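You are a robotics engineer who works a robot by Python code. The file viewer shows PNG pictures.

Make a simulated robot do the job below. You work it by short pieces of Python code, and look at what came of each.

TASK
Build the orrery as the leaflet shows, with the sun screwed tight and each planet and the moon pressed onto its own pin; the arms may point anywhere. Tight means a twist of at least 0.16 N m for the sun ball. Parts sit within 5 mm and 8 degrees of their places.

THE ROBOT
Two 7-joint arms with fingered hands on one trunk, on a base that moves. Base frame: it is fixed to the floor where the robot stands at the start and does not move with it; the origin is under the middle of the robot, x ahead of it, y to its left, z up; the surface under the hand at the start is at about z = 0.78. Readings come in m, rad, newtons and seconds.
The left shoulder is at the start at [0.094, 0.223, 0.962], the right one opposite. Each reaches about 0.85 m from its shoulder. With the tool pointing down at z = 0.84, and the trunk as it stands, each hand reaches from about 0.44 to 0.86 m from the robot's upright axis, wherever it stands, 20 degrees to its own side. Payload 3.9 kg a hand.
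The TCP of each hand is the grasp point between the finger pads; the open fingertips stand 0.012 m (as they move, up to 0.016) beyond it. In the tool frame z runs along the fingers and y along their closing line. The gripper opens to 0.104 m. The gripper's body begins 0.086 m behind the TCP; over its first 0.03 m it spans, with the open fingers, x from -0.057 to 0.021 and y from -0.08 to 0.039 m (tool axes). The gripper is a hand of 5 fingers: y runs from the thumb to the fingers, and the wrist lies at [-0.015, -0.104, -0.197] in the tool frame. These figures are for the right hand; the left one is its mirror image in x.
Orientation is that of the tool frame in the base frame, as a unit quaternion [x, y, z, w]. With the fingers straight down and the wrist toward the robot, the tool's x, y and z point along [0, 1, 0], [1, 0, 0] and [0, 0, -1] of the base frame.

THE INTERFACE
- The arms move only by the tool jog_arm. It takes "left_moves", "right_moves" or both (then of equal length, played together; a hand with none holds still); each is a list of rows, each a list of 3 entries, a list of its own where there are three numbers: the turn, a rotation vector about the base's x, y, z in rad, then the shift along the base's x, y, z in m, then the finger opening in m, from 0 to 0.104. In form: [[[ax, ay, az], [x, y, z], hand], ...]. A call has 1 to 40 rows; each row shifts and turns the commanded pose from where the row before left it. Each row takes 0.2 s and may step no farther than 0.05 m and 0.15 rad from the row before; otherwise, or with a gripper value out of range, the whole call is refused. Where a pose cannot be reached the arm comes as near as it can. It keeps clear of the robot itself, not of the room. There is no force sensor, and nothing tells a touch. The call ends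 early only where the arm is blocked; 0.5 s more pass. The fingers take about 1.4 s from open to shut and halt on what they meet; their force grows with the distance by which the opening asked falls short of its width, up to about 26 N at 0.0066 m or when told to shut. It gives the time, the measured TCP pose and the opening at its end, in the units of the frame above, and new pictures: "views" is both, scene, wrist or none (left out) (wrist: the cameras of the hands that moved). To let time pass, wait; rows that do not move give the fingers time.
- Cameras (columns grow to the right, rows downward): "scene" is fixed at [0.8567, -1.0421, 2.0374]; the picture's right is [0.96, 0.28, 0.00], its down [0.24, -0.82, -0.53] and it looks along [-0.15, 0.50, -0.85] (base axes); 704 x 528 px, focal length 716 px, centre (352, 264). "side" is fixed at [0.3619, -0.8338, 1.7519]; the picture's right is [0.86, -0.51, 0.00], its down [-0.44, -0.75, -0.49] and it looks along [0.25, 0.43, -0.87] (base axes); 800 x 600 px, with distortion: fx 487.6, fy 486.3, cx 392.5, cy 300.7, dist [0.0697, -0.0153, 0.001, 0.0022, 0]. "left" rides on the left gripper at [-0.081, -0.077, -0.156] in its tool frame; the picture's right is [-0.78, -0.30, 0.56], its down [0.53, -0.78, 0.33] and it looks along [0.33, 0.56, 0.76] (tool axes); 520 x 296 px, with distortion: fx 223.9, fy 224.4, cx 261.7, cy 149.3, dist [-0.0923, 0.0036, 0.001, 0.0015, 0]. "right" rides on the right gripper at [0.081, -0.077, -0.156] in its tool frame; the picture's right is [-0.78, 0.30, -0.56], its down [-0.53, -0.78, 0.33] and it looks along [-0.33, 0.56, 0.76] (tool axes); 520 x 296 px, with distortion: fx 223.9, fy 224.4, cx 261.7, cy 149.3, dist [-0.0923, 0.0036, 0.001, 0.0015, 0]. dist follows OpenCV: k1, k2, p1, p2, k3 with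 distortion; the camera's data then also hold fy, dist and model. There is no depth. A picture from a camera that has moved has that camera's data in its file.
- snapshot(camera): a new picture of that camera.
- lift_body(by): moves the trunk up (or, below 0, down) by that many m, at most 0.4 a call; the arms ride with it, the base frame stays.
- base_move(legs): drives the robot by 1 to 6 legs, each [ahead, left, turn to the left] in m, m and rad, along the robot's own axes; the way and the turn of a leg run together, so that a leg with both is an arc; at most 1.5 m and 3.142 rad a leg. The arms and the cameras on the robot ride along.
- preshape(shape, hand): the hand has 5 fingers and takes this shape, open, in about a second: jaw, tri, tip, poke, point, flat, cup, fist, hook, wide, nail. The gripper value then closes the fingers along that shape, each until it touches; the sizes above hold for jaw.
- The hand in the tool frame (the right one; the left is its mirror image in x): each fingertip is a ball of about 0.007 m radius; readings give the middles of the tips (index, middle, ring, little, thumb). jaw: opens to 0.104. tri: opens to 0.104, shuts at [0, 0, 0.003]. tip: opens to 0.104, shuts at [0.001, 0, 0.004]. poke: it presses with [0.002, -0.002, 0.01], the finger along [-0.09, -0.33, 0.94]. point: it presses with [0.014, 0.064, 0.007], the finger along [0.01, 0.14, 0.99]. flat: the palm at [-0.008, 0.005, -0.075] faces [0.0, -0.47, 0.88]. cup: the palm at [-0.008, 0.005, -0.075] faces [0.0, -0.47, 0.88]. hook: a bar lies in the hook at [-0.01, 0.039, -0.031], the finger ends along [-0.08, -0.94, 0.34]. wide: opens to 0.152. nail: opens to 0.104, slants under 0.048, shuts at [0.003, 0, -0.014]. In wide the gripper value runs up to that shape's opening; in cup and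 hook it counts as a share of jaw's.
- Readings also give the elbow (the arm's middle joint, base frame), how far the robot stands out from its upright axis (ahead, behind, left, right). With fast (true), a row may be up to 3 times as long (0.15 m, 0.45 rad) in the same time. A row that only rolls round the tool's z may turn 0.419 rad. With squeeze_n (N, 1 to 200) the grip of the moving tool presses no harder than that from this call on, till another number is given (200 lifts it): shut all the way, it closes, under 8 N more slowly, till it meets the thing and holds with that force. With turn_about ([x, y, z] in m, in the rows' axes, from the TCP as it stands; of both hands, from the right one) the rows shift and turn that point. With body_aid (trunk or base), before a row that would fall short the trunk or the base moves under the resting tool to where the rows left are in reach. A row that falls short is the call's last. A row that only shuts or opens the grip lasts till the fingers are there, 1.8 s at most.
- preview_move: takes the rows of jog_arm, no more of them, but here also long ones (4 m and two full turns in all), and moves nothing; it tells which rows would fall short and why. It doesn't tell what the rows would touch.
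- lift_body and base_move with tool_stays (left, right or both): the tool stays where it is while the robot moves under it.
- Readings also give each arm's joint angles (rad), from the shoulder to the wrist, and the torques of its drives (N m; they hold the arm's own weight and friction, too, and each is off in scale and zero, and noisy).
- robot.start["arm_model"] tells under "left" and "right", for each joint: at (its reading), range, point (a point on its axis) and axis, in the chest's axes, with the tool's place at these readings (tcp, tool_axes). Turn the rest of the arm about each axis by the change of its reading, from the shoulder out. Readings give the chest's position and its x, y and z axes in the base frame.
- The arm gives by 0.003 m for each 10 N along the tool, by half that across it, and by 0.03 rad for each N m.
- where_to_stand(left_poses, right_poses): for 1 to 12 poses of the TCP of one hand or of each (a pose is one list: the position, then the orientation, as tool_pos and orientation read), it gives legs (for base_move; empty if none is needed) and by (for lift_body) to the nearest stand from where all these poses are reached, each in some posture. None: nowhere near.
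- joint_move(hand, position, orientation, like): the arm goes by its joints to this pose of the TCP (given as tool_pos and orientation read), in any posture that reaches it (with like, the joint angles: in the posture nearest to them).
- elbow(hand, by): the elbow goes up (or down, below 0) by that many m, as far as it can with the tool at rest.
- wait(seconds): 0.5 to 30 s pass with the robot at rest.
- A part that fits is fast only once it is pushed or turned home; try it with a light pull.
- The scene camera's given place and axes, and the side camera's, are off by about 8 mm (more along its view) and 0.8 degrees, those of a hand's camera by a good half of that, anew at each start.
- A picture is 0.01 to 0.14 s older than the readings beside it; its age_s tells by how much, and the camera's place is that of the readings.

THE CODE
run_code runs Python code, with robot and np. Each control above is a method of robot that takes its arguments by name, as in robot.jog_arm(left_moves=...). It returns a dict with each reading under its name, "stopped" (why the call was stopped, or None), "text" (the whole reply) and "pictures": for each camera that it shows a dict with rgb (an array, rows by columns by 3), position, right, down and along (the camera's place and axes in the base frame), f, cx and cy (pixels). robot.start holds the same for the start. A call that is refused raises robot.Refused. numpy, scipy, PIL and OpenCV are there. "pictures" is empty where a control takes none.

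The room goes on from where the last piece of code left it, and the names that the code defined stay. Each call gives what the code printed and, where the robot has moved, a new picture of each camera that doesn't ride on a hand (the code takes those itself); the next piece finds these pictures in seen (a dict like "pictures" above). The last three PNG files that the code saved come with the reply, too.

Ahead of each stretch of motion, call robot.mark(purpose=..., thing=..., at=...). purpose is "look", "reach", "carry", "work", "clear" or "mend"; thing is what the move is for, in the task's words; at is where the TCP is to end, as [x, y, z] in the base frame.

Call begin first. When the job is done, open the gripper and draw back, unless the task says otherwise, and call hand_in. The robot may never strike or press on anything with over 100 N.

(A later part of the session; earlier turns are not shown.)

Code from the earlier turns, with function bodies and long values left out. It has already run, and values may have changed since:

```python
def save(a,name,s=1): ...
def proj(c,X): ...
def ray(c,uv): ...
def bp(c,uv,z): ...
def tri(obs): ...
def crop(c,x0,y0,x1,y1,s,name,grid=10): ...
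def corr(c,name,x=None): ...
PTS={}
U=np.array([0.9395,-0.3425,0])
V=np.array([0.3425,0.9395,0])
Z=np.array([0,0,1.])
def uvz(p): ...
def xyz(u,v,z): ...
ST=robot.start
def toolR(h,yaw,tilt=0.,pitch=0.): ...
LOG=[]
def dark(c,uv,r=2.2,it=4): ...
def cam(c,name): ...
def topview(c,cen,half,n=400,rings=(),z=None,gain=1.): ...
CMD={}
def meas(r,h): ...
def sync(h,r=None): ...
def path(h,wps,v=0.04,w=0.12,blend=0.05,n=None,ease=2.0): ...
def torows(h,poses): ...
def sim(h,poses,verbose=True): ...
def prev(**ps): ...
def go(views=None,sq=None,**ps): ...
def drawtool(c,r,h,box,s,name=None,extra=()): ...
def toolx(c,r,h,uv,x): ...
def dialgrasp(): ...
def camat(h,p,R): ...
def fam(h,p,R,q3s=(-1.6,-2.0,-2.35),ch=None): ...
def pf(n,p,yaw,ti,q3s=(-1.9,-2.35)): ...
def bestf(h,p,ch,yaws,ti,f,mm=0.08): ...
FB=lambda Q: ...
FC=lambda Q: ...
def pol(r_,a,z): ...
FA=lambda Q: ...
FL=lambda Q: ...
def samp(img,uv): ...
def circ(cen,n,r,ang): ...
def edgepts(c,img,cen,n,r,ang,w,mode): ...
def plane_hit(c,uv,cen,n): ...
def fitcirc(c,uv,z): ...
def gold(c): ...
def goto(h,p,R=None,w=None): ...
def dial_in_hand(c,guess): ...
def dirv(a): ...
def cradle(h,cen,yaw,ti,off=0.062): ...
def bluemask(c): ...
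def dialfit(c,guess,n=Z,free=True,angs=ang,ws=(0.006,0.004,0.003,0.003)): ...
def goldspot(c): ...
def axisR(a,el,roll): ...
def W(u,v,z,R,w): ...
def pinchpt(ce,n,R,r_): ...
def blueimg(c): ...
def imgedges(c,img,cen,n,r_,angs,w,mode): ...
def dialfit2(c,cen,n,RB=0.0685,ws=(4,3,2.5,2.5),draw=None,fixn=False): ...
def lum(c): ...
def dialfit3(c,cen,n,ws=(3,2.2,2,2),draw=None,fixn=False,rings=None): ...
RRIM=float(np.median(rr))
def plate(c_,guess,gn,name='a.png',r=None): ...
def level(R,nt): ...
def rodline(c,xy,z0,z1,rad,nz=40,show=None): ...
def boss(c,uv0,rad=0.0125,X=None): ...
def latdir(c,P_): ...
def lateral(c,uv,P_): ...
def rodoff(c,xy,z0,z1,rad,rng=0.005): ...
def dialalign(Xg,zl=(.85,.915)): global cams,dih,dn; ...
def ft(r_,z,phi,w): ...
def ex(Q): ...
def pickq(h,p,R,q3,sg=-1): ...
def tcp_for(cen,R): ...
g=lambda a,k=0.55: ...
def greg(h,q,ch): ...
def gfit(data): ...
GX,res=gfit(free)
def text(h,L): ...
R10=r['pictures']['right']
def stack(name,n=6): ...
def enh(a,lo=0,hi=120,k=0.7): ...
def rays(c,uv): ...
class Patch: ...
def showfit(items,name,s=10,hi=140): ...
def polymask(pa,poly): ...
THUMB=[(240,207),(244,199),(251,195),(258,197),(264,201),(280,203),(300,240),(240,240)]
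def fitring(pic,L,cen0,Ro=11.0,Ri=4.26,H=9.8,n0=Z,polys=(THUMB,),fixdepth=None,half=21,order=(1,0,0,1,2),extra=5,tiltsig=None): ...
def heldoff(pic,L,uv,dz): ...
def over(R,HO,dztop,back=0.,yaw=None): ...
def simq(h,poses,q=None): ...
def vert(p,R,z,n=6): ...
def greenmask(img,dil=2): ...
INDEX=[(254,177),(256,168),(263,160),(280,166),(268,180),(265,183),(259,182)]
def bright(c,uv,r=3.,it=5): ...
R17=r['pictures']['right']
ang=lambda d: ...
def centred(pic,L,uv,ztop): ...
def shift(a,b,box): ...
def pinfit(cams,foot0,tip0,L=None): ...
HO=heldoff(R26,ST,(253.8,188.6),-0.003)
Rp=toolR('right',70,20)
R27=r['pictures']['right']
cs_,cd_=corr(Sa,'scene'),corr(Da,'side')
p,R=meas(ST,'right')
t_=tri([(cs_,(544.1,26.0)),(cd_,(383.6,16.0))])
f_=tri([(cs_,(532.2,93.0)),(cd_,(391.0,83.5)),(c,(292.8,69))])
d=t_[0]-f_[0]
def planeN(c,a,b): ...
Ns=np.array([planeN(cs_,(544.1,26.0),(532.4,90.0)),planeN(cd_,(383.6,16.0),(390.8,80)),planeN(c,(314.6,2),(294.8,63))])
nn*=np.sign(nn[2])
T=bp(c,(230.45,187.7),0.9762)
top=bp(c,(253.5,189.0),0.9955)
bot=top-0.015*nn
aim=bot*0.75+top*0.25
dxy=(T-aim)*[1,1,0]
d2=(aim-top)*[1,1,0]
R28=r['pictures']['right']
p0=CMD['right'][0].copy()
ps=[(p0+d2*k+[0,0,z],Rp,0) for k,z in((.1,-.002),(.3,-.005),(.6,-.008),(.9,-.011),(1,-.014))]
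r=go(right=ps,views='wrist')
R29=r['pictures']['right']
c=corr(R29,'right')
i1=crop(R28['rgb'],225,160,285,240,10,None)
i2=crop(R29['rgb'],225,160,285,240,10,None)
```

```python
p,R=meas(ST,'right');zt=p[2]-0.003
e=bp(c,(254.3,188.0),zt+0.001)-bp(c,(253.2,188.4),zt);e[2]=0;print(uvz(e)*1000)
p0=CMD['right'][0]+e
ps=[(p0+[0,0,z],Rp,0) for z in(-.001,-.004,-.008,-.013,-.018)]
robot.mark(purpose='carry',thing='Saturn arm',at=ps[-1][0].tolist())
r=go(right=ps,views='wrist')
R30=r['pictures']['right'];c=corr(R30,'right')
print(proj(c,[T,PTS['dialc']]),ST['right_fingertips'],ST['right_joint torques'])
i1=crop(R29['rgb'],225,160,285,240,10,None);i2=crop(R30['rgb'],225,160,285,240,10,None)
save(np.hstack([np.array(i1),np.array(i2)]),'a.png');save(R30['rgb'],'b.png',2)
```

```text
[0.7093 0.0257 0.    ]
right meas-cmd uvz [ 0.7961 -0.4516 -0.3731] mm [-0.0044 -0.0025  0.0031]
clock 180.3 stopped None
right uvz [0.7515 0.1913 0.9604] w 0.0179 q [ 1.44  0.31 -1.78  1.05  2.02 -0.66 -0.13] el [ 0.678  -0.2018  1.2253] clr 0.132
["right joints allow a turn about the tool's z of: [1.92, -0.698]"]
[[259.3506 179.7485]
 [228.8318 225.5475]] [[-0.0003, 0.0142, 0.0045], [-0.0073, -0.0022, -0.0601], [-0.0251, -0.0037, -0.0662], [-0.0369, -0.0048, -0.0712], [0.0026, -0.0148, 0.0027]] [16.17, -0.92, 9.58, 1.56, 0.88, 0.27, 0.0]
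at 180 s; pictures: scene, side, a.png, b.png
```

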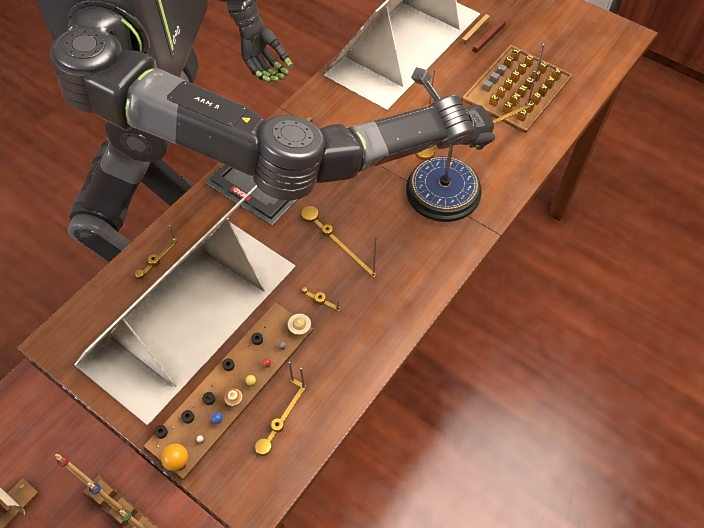

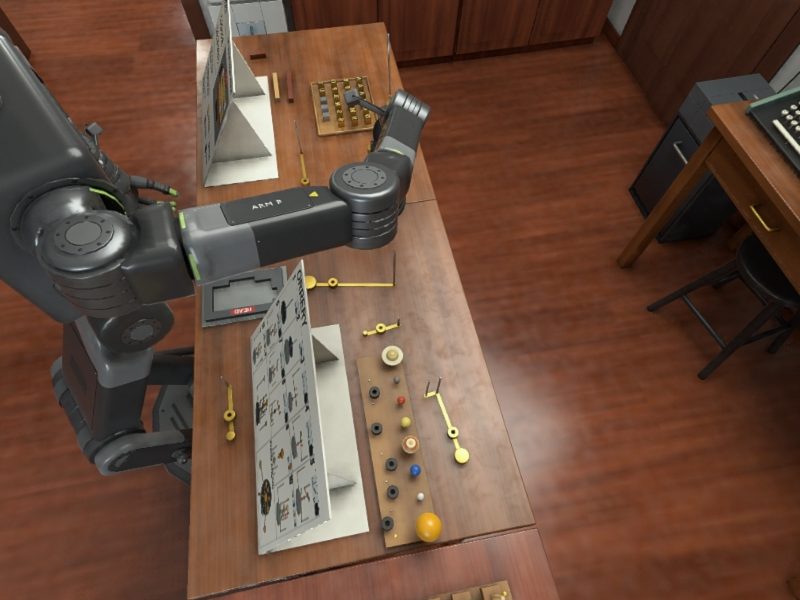

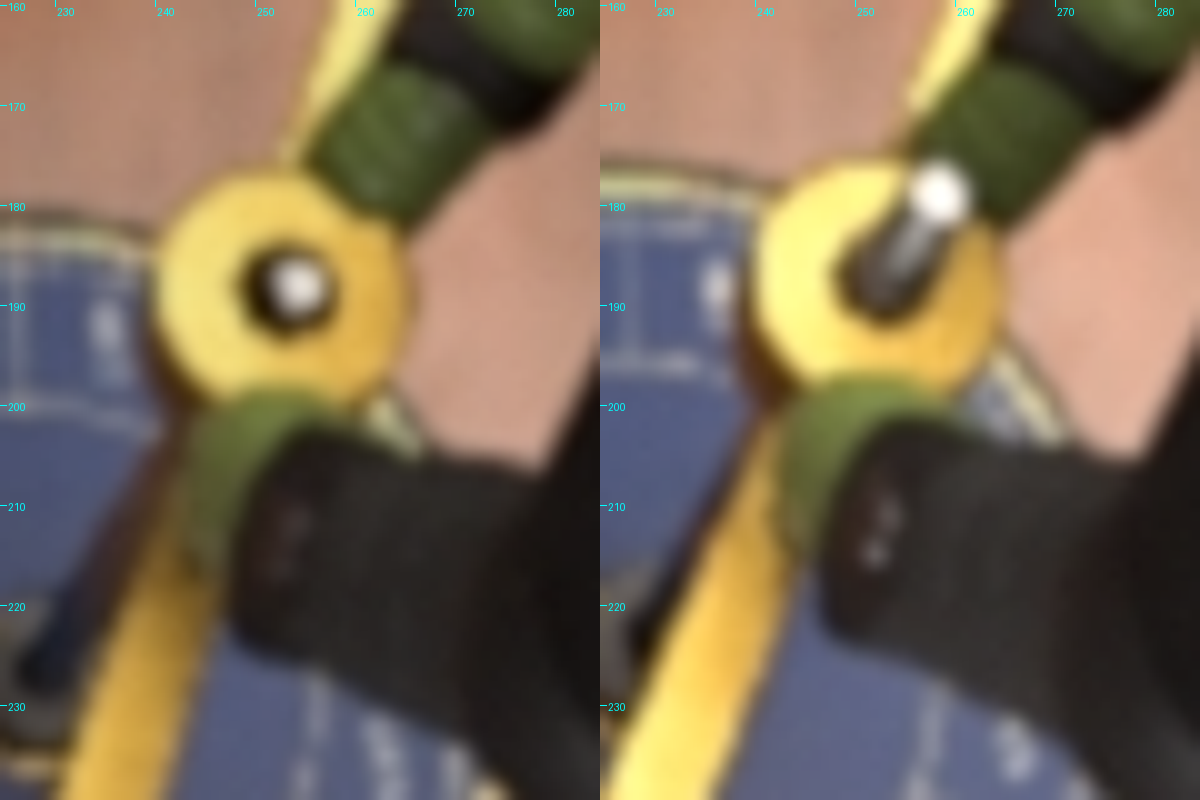

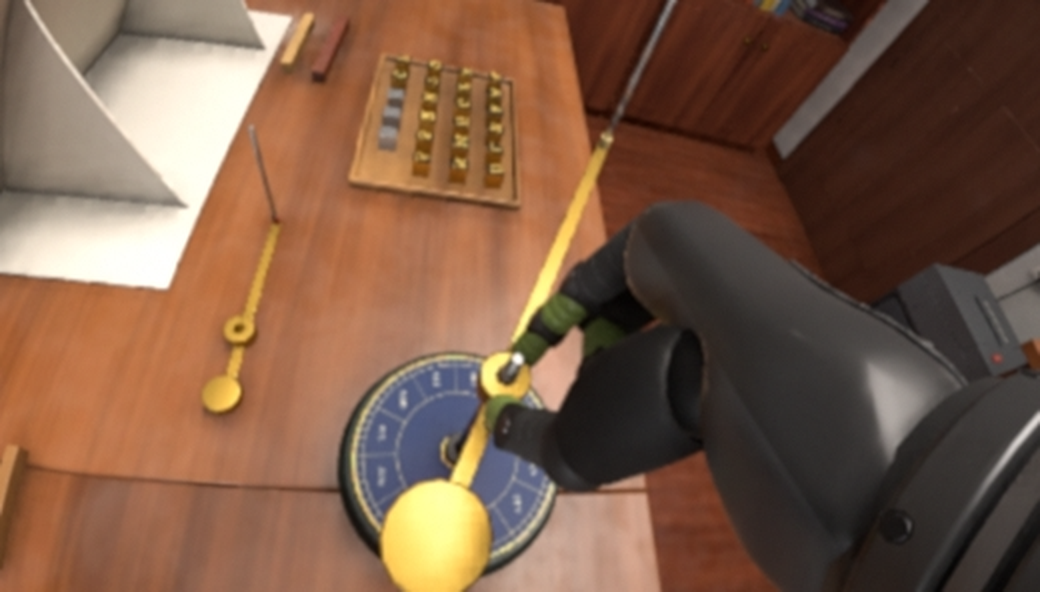

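```python
p,R=meas(ST,'right');zt=p[2]-0.003
e=bp(c,(252.7,187.0),zt)-bp(c,(253.9,188.8),zt);e[2]=0;print(uvz(e)*1000)
p0=CMD['right'][0]+e;pz=p0.copy();pz[2]=0.8420
ps=path('right',[(p0+[0,0,-0.006],Rp,0),(pz+[0,0,0.004],Rp,0)],v=0.014,blend=0.003)+[(pz,Rp,0)]
robot.mark(purpose='carry',thing='Saturn arm',at=pz.tolist())
r=go(right=ps,views='wrist')
R31=r['pictures']['right'];c=corr(R31,'right')
print(proj(c,[T,PTS['dialc']]),ST['right_fingertips'],ST['right_joint torques'])
i1=crop(R30['rgb'],225,160,285,240,10,None);i2=crop(R31['rgb'],225,160,285,240,10,None)
save(np.hstack([np.array(i1),np.array(i2)]),'a.png');save(R31['rgb'],'b.png',2)
print(dialfit3(c,PTS['dialc'],Z,fixn=True)[0]@np.c_[U,V,Z])
```

```text
[-0.9919  1.5222  0.    ]
right meas-cmd uvz [ 1.7616 -1.0255  1.1   ] mm [-0.0025 -0.0025  0.0027]
clock 182.8 stopped None
right uvz [0.7515 0.1922 0.8431] w 0.0179 q [ 1.18  0.18 -1.67  0.73  2.06 -0.64 -0.44] el [ 0.6431 -0.1697  1.1435] clr 0.060
["right joints allow a turn about the tool's z of: [0.175, -0.175]"]
[[347.7483  41.1706]
 [245.7146 198.3799]] [[-0.0003, 0.0142, 0.0045], [-0.0073, -0.0022, -0.0601], [-0.0251, -0.0037, -0.0662], [-0.0369, -0.0048, -0.0712], [0.0001, -0.0164, 0.0021]] [14.45, -2.04, 6.9, 2.64, 0.88, 0.04, -0.07]
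[0.7475 0.1935 0.8116]
at 183 s; pictures: scene, side, a.png, b.png
```

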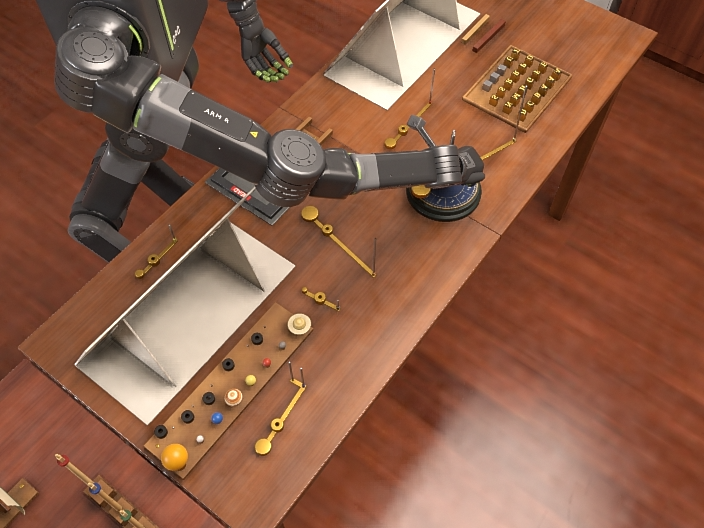

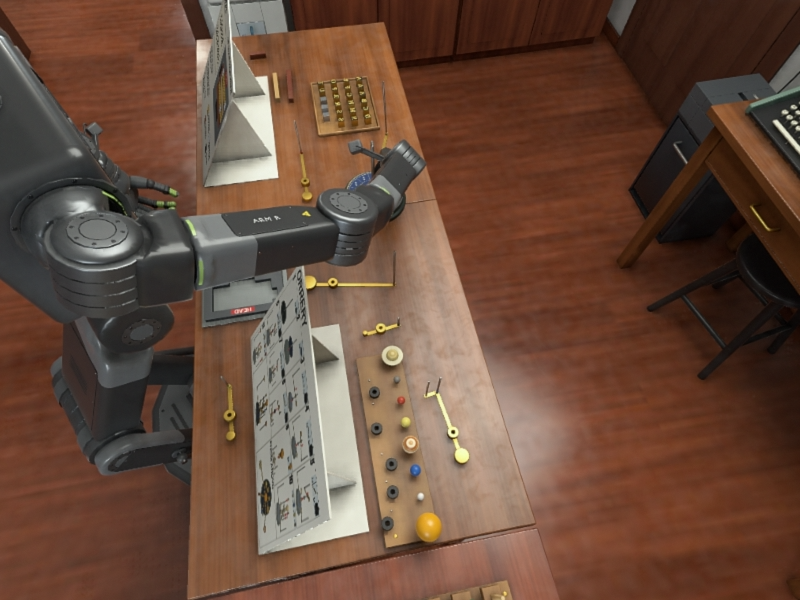

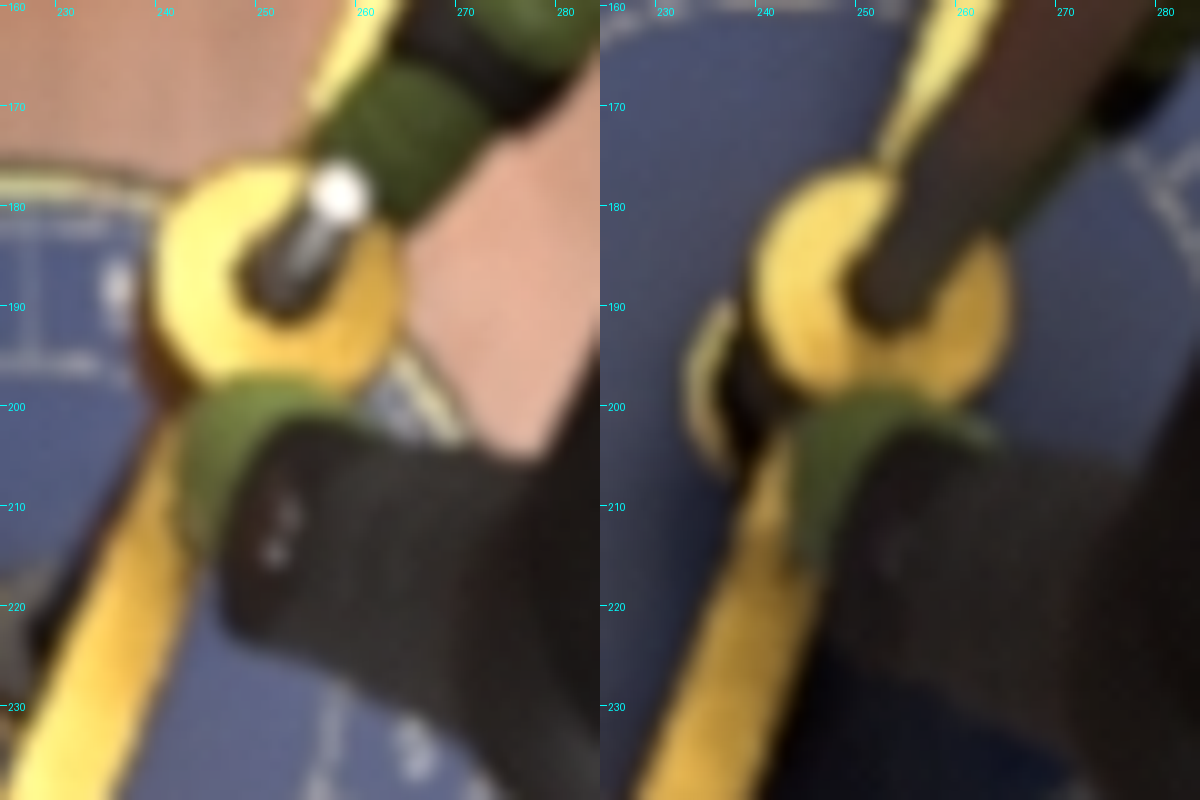

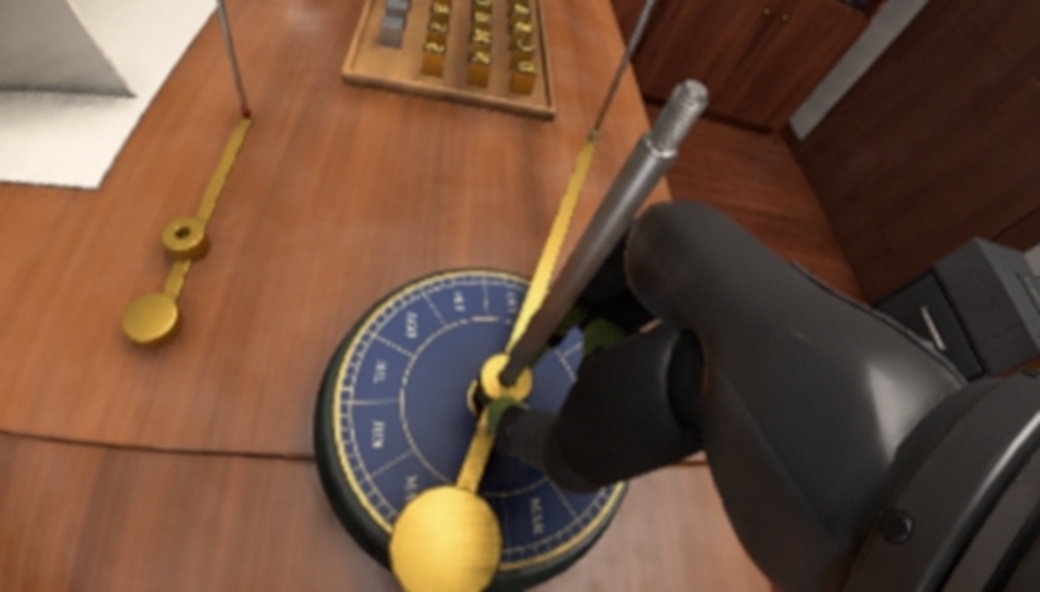

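```python
c=corr(R17,'right');L17=[L for L in LOG if L['clock']==151.1][0];p,R=meas(L17,'right')
def toolray(c,p,R,uv): return (c['position']-p)@R,ray(c,uv)@R
for nm,uv,x in (('mid DIP',(291,181),-0.009),('mid DIP edge',(283,184),-0.009),('mid pad2',(301,167),-0.009),('mid PIP',(313,153),-0.01),('idx tip',(266.4,163.9),0.0005),('idx DIP',(276,153),0.001),('idx PIP',(291,138),0.003),('th tip',(245.8,219.8),0),('th IP',(256,228),0.0),('th MCP',(285,228),0.002)):
    o,d=toolray(c,p,R,uv);X=o+d*(x-o[0])/d[0];print(nm,(X*1000).round(1),'height at tilt 20: %.1f'%((-X[2]*.94+X[0]*.342)*1000))
```

```text
mid DIP [ -9.    4.2 -29.5] height at tilt 20: 24.6
mid DIP edge [ -9.    4.  -19.9] height at tilt 20: 15.7
mid pad2 [ -9.   14.2 -37.6] height at tilt 20: 32.3
mid PIP [-10.   24.4 -46.8] height at tilt 20: 40.6
idx tip [ 0.5 24.6  0.1] height at tilt 20: 0.1
idx DIP [  1.   31.7 -11.7] height at tilt 20: 11.3
idx PIP [  3.   37.3 -31.9] height at tilt 20: 31.0
th tip [ -0.  -27.4   3.4] height at tilt 20: -3.2
th IP [  0.  -35.4 -15.9] height at tilt 20: 15.0
th MCP [  2.  -38.8 -51.2] height at tilt 20: 48.8
at 183 s; pictures: none, as the robot has not moved
```

```python
p0=CMD['right'][0]+[0,0,-0.0025]
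robot.mark(purpose='clear',thing='Saturn arm',at=(p0+0.012*dirv(-20)+[0,0,0.035]).tolist())
r=go(right=[(p0,Rp,0.0),(p0,Rp,0.038)],views='wrist');R32=r['pictures']['right']
Rg=toolR('right',138,20);pg=tcp_for(PTS['s2'],Rg);pg[2]=0.8035
ps=path('right',[(p0+0.008*dirv(-20)+[0,0,0.035],None,0.040),(xyz(0.785,0.09,0.985),toolR('right',78,20),None),(xyz(0.72,-0.16,0.985),toolR('right',118,20),None),(pg+xyz(0.002,0.005,.06),Rg,0.036),(pg+[0,0,.008],None,None)],v=0.04,w=0.13,blend=0.05)+[(pg,Rg,0.036)]
Q,cl=simq('right',ps);print(len(ps),cl.min(),np.abs(Q[:,5]).min(),Q[-1].round(2))
assert cl.min()>0.02
robot.mark(purpose='reach',thing='second spacer',at=pg.tolist())
r=go(right=ps,views='wrist')
R33=r['pictures']['right'];c=corr(R33,'right')
c['rgb']=g(c['rgb'],0.6)
drawtool(c,ST,'right',np.array([190,130,330,250]),8,'a.png',extra=[(circ(PTS['s2'],Z,0.011,np.linspace(0,6.3,40))-meas(ST,'right')[0])@meas(ST,'right')[1]])
save(R32['rgb'],'b.png',2)
print(ST['right_joint torques'],(text('right',ST)-res[-1]).round(2))
```

```text
right meas-cmd uvz [-0.6654 -0.2073 -0.3   ] mm [-0.0044 -0.0006  0.0032]
clock 184.7 stopped None
right uvz [0.7491 0.193  0.8392] w 0.0363 q [ 1.17  0.17 -1.66  0.71  2.06 -0.64 -0.45] el [ 0.6428 -0.1672  1.1413] clr 0.058
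["right joints allow a turn about the tool's z of: [0.175, -0.175]"]
20 0.06394708743539164 0.6528403698336848 [ 1.    1.12 -1.72  1.32  2.1  -1.34 -1.86]
right meas-cmd uvz [1.3548 1.8961 1.1   ] mm [ 0.0022  0.0001 -0.0005]
clock 189.8 stopped None
right uvz [ 0.6615 -0.3186  0.8046] w 0.0367 q [ 1.    1.12 -1.73  1.33  2.1  -1.33 -1.84] el [ 0.6131 -0.4676  1.1807] clr 0.064
["right joints allow a turn about the tool's z of: [1.222, -1.745]"]
[8.29, 4.64, 7.44, 0.66, 0.69, -0.32, -0.08] [-0.75  0.35 -0.48  0.03 -0.19  0.09 -0.05]
at 190 s; pictures: scene, side, a.png, b.png
```

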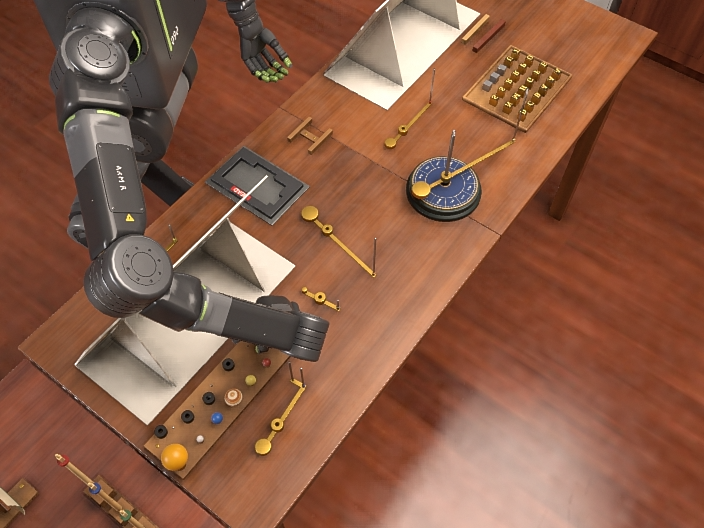

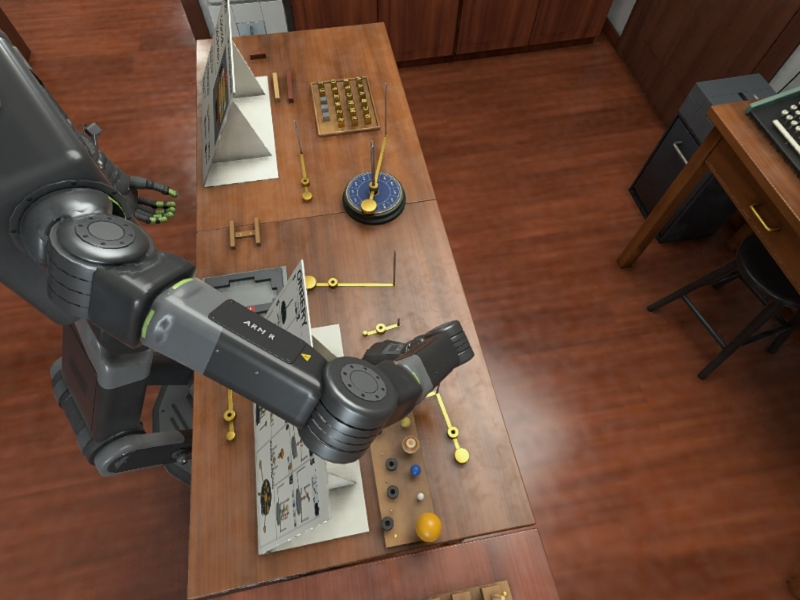

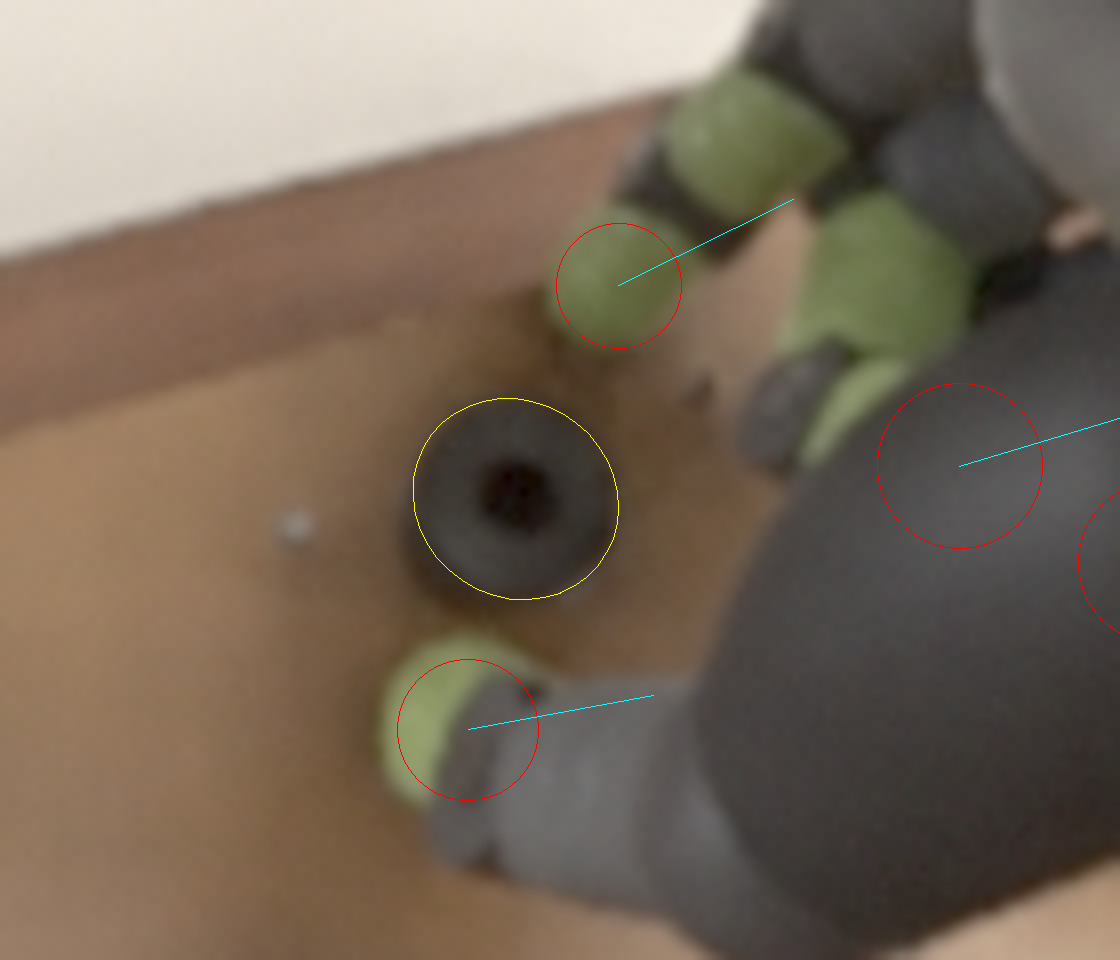

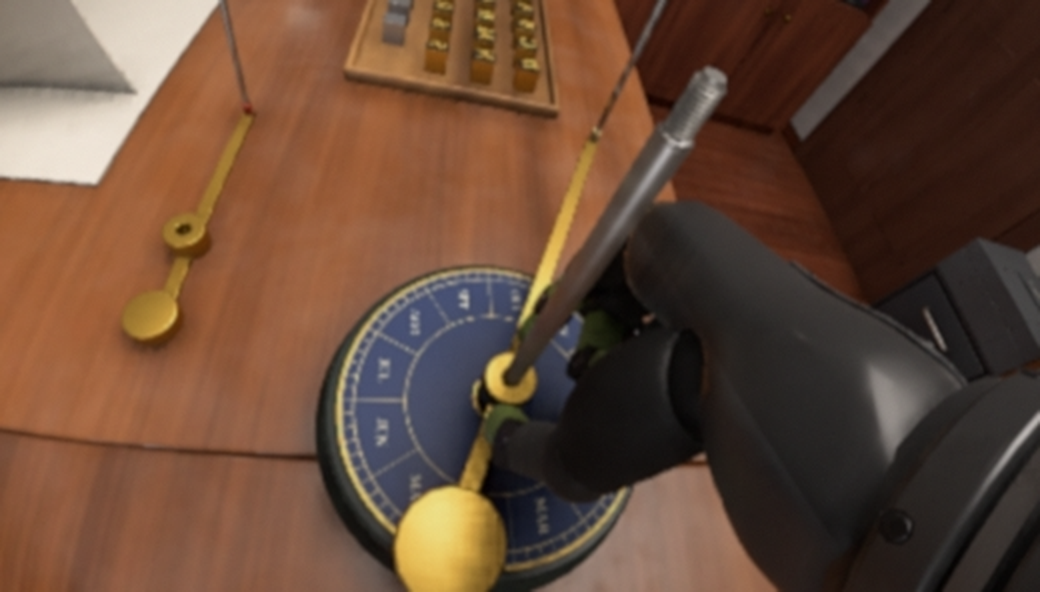

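```python
uv=dark(R33,(254.5,191.4),5.5);print(uv)
e=centred(R33,ST,uv,0.7991);print(uvz(e)*1000)
p1=CMD['right'][0]+e;p1[2]=0.8020
robot.mark(purpose='reach',thing='second spacer',at=p1.tolist())
r=go(right=[(p1,Rg,0.030),(p1,Rg,0.0)],views='wrist',sq=8)
R34=r['pictures']['right'];print(ST['right_fingertips'],(text('right',ST)-res[-1]).round(2))
save(np.hstack([np.array(crop(enh(x['rgb'].astype(float)),225,150,290,230,7,None)) for x in (R10,R34)]),'a.png')
```

```text
[254.3745 191.4731]
[ 0.7668 -2.296   0.    ]
right meas-cmd uvz [1.5049 0.8011 0.4   ] mm [ 0.0006 -0.001  -0.0001]
clock 191.2 stopped None
right uvz [ 0.6624 -0.322   0.8024] w 0.0187 q [ 1.    1.12 -1.73  1.32  2.1  -1.34 -1.86] el [ 0.6127 -0.4661  1.1802] clr 0.066
["right joints allow a turn about the tool's z of: [1.222, -1.745]"]
[[0.0015, 0.0151, 0.004], [-0.0091, -0.0033, -0.051], [-0.0244, -0.0073, -0.058], [-0.0363, -0.0082, -0.0642], [0.0005, -0.0169, 0.0026]] [-1.01  0.48 -0.47  0.01 -0.14  0.12 -0.1 ]
at 191 s; pictures: scene, side, a.png
```

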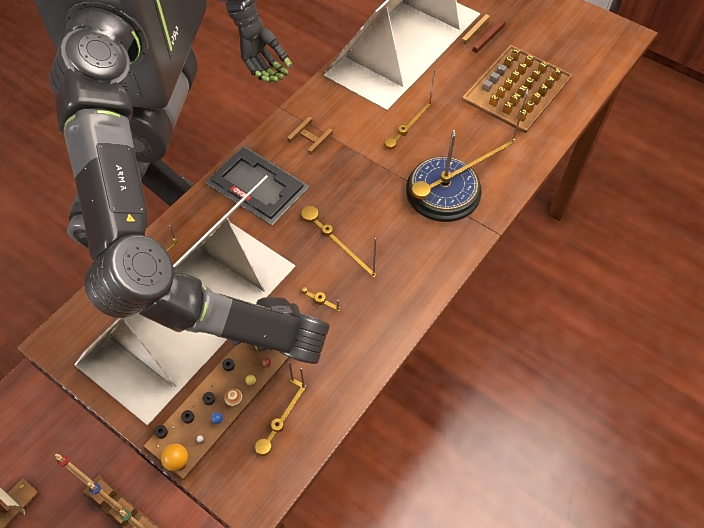

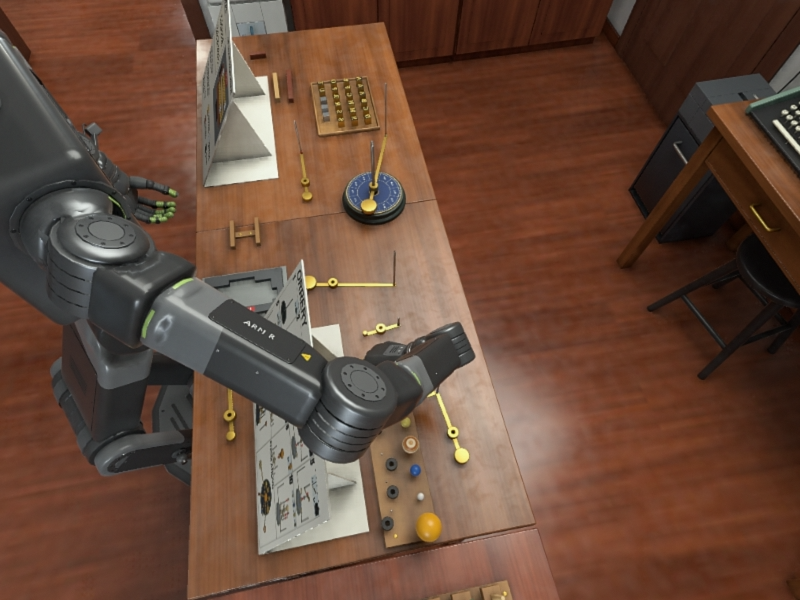

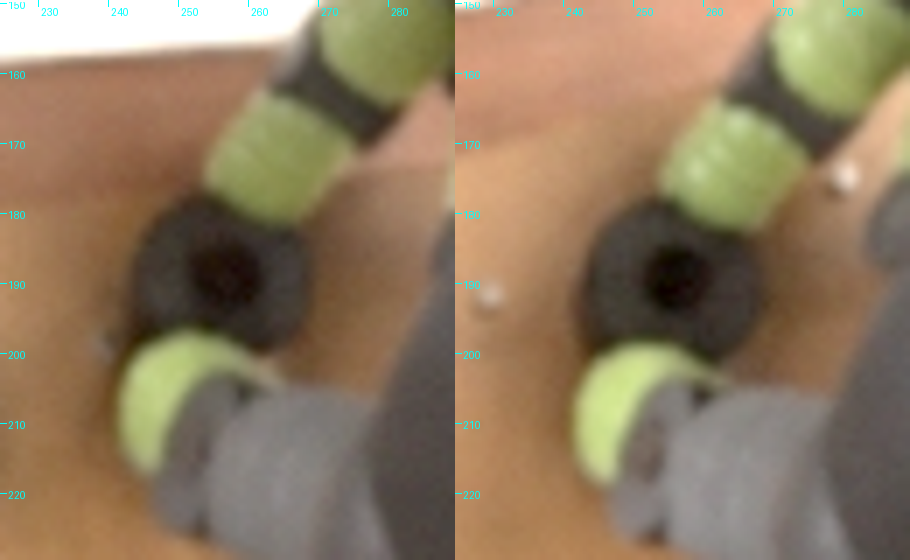

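```python
HO=heldoff(R34,ST,(256.1,189.3),-0.0036);print(HO)
PTS['ptop']=xyz(0.7471,0.1942,0.9762)
Rp=toolR('right',65,20);pa_=over(Rp,HO,0.017,0.018)
ps=path('right',[(CMD['right'][0]+xyz(0.003,0.006,0.07),None,None),(xyz(0.71,-0.12,1.0),toolR('right',108,20),None),(xyz(0.76,0.11,1.005),toolR('right',74,20),None),(pa_,Rp,None)],v=0.038,w=0.12,blend=0.06)
Q,cl=simq('right',ps);print(len(ps),cl.min(),np.abs(Q[:,5]).min(),Q[-1].round(2))
robot.mark(purpose='carry',thing='second spacer',at=pa_.tolist())
r=go(right=ps,views='wrist')
R35=r['pictures']['right'];c=corr(R35,'right')
print(proj(c,[PTS['ptop'],PTS['dialc']]),ST['right_fingertips'])
crop(enh(R35['rgb'].astype(float),0,230),200,160,290,250,10,'a.png')
p,R=meas(ST,'right')
LEFTM=[(230,170),(243,170),(243,215),(230,215)]
ce,n,it=fitring(R35,ST,p+R@HO,polys=(THUMB,INDEX,LEFTM),fixdepth=50);showfit([it],'b.png',hi=200)
```

```text
[0.0013 0.0031 0.0043]
18 0.07181851977998943 0.6887224057316993 [ 1.49  0.37 -1.74  1.12  1.92 -0.69  0.04]
right meas-cmd uvz [ 1.4887 -0.4414 -1.8961] mm [ 0.0011  0.0014 -0.0005]
clock 196.2 stopped None
right uvz [0.766  0.1822 0.9949] w 0.0177 q [ 1.5   0.37 -1.77  1.13  1.94 -0.66  0.04] el [ 0.6828 -0.2202  1.2452] clr 0.149
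["right joints allow a turn about the tool's z of: [1.92, -0.698]"]
[[232.9138 184.8135]
 [216.5451 225.2219]] [[0.0005, 0.0155, 0.0039], [-0.0078, -0.0033, -0.055], [-0.0253, -0.0052, -0.0627], [-0.0361, -0.0073, -0.0683], [0.0005, -0.0169, 0.0026]]
top [0.7638 0.185  0.9892] tool [1.03 1.57 6.47] tilt deg uv [ 1.1 -1. ] n tool [ 0.32  -0.007 -0.947] px [255.67 188.95] rms 5.87
at 196 s; pictures: scene, side, a.png, b.png
```

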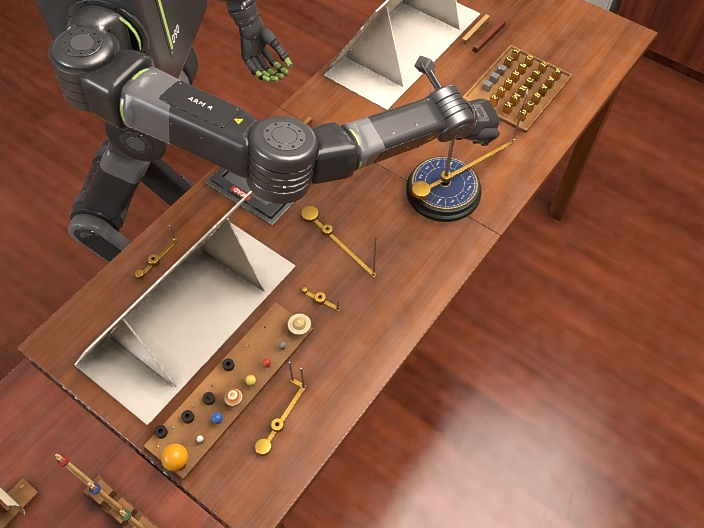

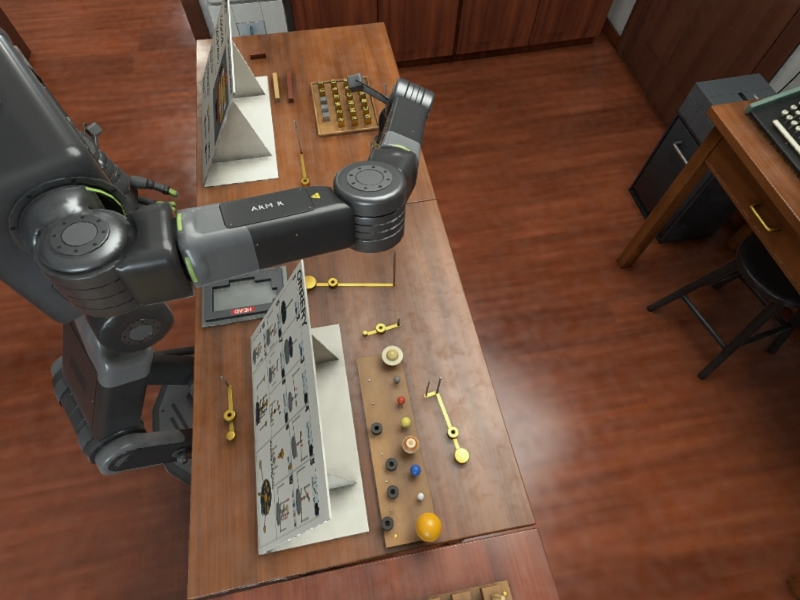

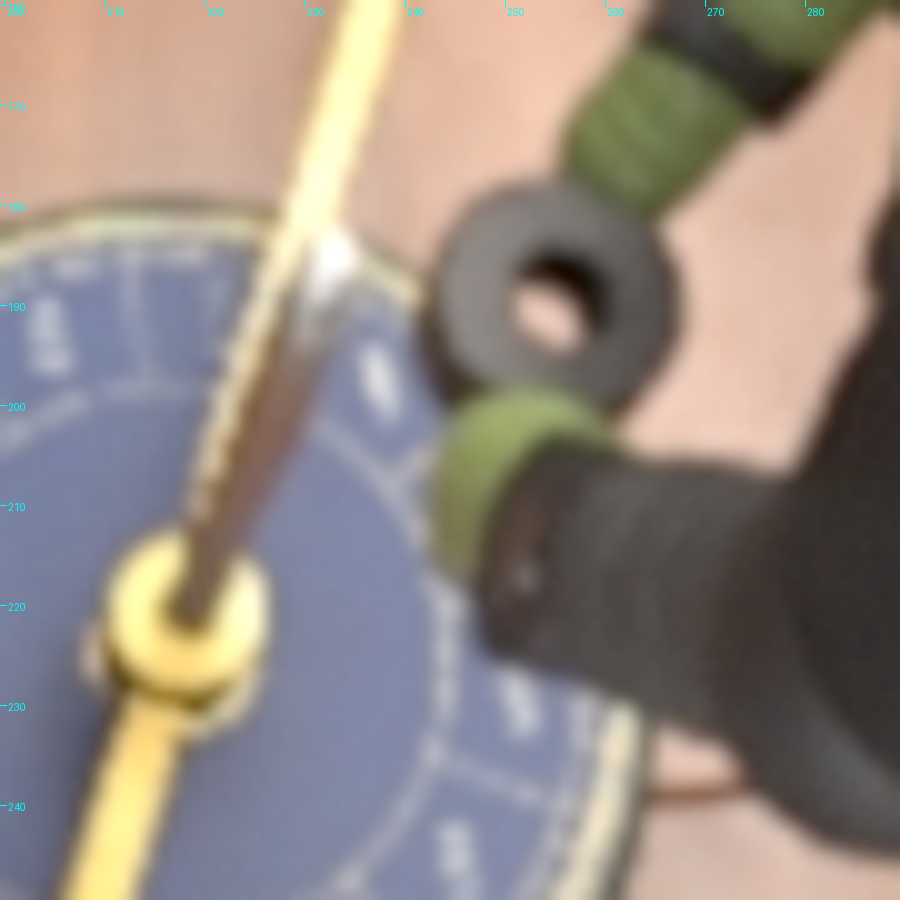

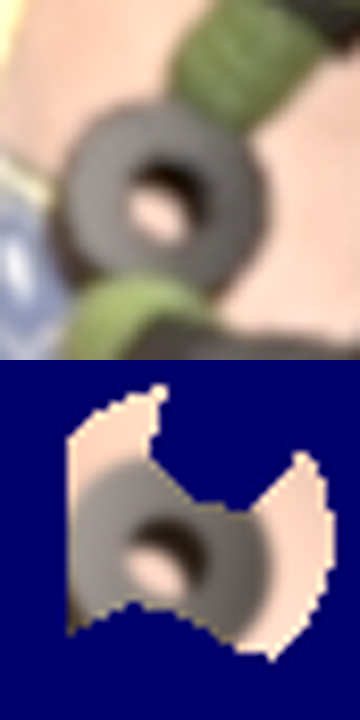

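```python
def tipuv(pic,uv,r=3.0):
    c2=dict(pic);b=255-pic['rgb'][...,2];c2['rgb']=np.dstack([b,b,b]);return dark(c2,uv,r,5)
def enter(thing,pic,holeuv,tuv,dztop,H,n=Z,deep=0.0005,bias=0.0007):
    c=corr(pic,'right');p,R=meas(ST,'right');Rc=CMD['right'][1]
    T=bp(c,tuv,0.9762);top=bp(c,holeuv,p[2]+dztop);bot=top-H*n;aim=bot*.75+top*.25
    dxy=(T-aim)*[1,1,0]+bias*R[:,1]*[1,1,0];d2=(aim-top)*[1,1,0];dz=0.9762-deep-top[2];gap=bot[2]-0.9762
    print('tip',uvz(T),'top',uvz(top),'step',uvz(dxy)*1000,'dz',dz,'gap',gap)
    p0=CMD['right'][0].copy()
    ps=[(p0+dxy*k,Rc,0) for k in(.45,.85,1)]+[(p0+dxy+[0,0,-gap*.4],Rc,0)]
    zs=np.linspace(-gap*.4,dz,max(2,int(np.ceil((-dz-gap*.4)/0.0042)))+1)[1:]
    ps+=[(p0+dxy+d2*np.clip((-z-gap-.002)/(H-.002),0,1)+[0,0,z],Rc,0) for z in zs]
    robot.mark(purpose='carry',thing=thing,at=ps[-1][0].tolist())
    r=go(right=ps,views='wrist');new=r['pictures']['right'];print(ST['right_fingertips'],ST['right_joint torques'])
    i1=crop(enh(pic['rgb'].astype(float),0,230),225,160,285,220,10,None);i2=crop(enh(new['rgb'].astype(float),0,230),225,160,285,220,10,None)
    save(np.hstack([np.array(i1),np.array(i2)]),'a.png');return new
tu=tipuv(R35,(232.8,185.0));print(tu)
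R36=enter('second spacer',R35,(255.67,188.95),tu,-0.0038,0.010)
```

```text
[232.8044 185.0776]
tip [0.747  0.1939 0.9762] top [0.7633 0.1843 0.9911] step [-15.9972  10.3269   0.    ] dz -0.01539999999999997 gap 0.0049000000000000155
right meas-cmd uvz [ 1.3738 -1.3153 -2.5961] mm [ 0.0011  0.0014 -0.0005]
clock 198.1 stopped None
right uvz [0.7499 0.1916 0.9788] w 0.0177 q [ 1.48  0.35 -1.79  1.16  1.89 -0.62  0.1 ] el [ 0.6796 -0.2175  1.2409] clr 0.145
["right joints allow a turn about the tool's z of: [1.92, -0.873]"]
[[0.0005, 0.0155, 0.0039], [-0.0078, -0.0033, -0.055], [-0.0253, -0.0052, -0.0627], [-0.0361, -0.0073, -0.0683], [0.0005, -0.0169, 0.0026]] [15.67, -0.58, 10.61, -0.39, 0.36, 0.68, -0.11]
at 198 s; pictures: scene, side, a.png
```

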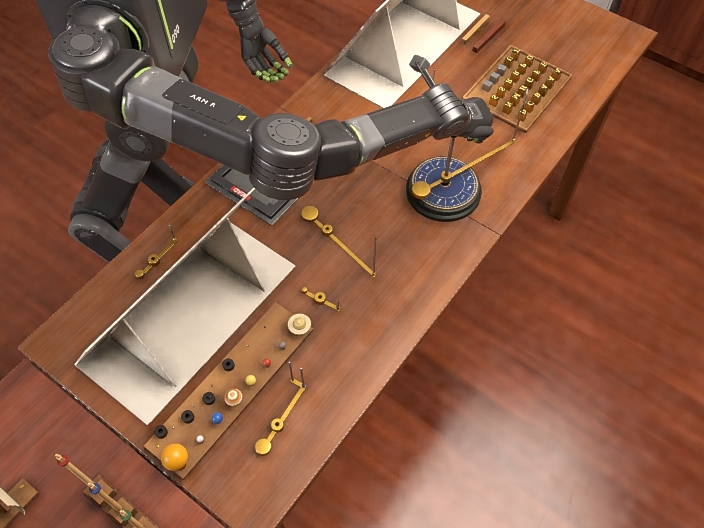

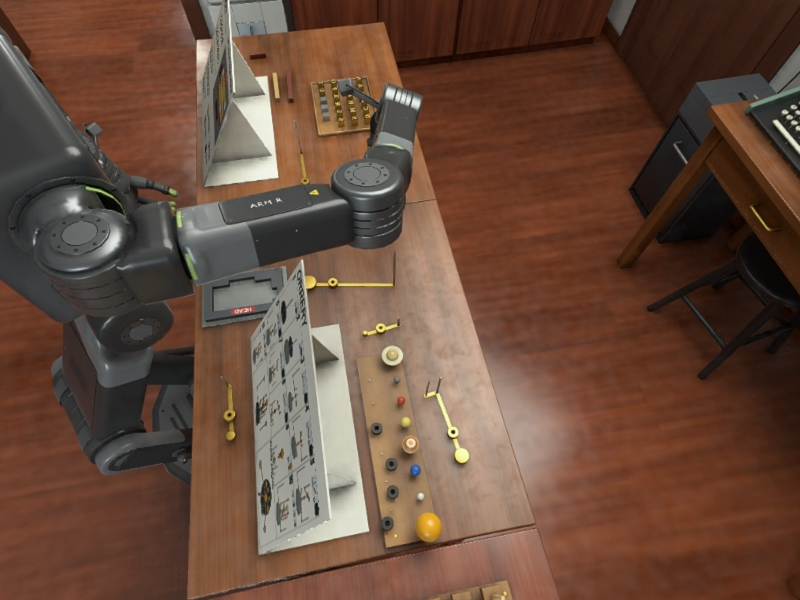

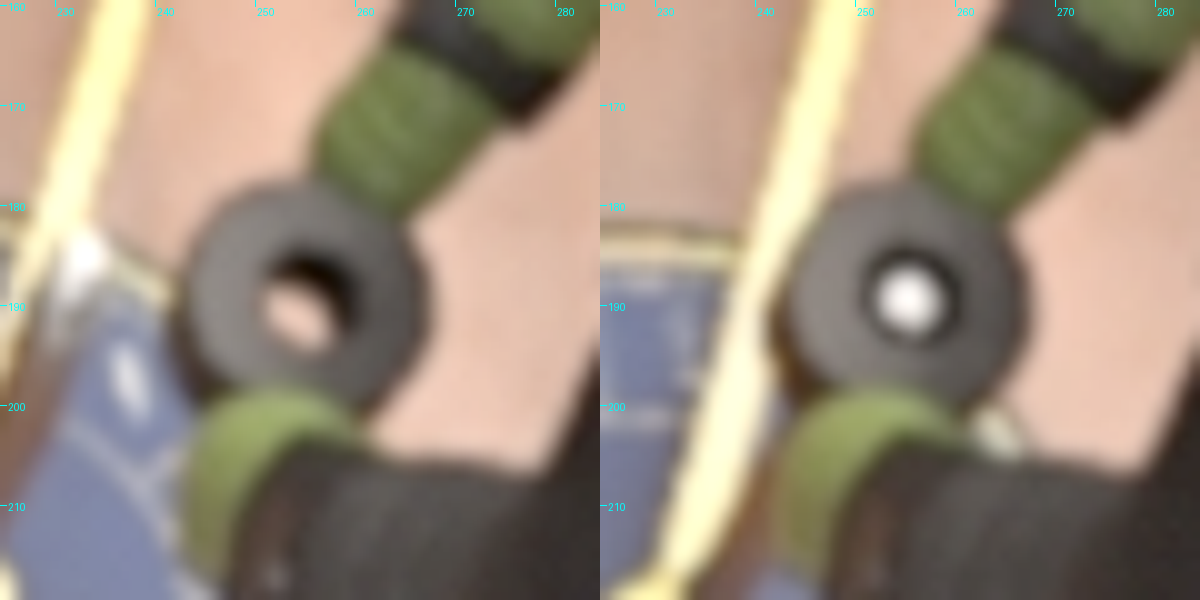

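```python
def lower(thing,zc,e=np.zeros(3),v=0.018):
    Rc=CMD['right'][1];p0=CMD['right'][0]+e;pz=p0.copy();pz[2]=zc
    zs=[-.002,-.006,-.011];zs=[z for z in zs if p0[2]+z>zc+.003];z=p0[2]+(zs[-1] if zs else 0)
    n=int(np.ceil((z-zc-.003)/v));zz=[p0[2]+a for a in zs]+(list(np.linspace(z,zc+.003,n+1)[1:]) if n>0 else [])+[zc]
    ps=[(np.r_[p0[:2],a],Rc,0) for a in zz]
    robot.mark(purpose='carry',thing=thing,at=pz.tolist())
    r=go(right=ps,views='wrist');print(ST['right_fingertips'],ST['right_joint torques']);return r['pictures']['right']
R37=lower('second spacer',0.8525)
save(R37['rgb'],'b.png',2);crop(enh(R37['rgb'].astype(float),0,200),215,160,290,240,10,'a.png')
c=corr(R37,'right');d_=dialfit3(c,PTS['dialc'],Z,fixn=True,rings=((0.0421,'ridge',1,(0.036,0.047)),(RRIM,'ridge',1,(0.06,))));print(uvz(d_[0]),d_[2:])
```

```text
right meas-cmd uvz [ 0.2621 -0.0176 -0.1   ] mm [ 0.0011  0.0014 -0.0005]
clock 200.7 stopped None
right uvz [0.7488 0.1929 0.8524] w 0.0182 q [ 1.2   0.23 -1.7   0.86  1.93 -0.54 -0.19] el [ 0.6534 -0.1879  1.1526] clr 0.072
["right joints allow a turn about the tool's z of: [0.0, -0.349]"]
[[0.0001, 0.0149, 0.0032], [-0.0075, -0.0019, -0.0582], [-0.0251, -0.0058, -0.0656], [-0.0368, -0.006, -0.0697], [0.0005, -0.0158, 0.0023]] [15.32, -0.71, 7.25, 1.62, 0.29, 0.41, -0.07]
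[0.7472 0.194  0.8129] (0.16022050520638675, [68, 63])
at 201 s; pictures: scene, side, b.png, a.png
```

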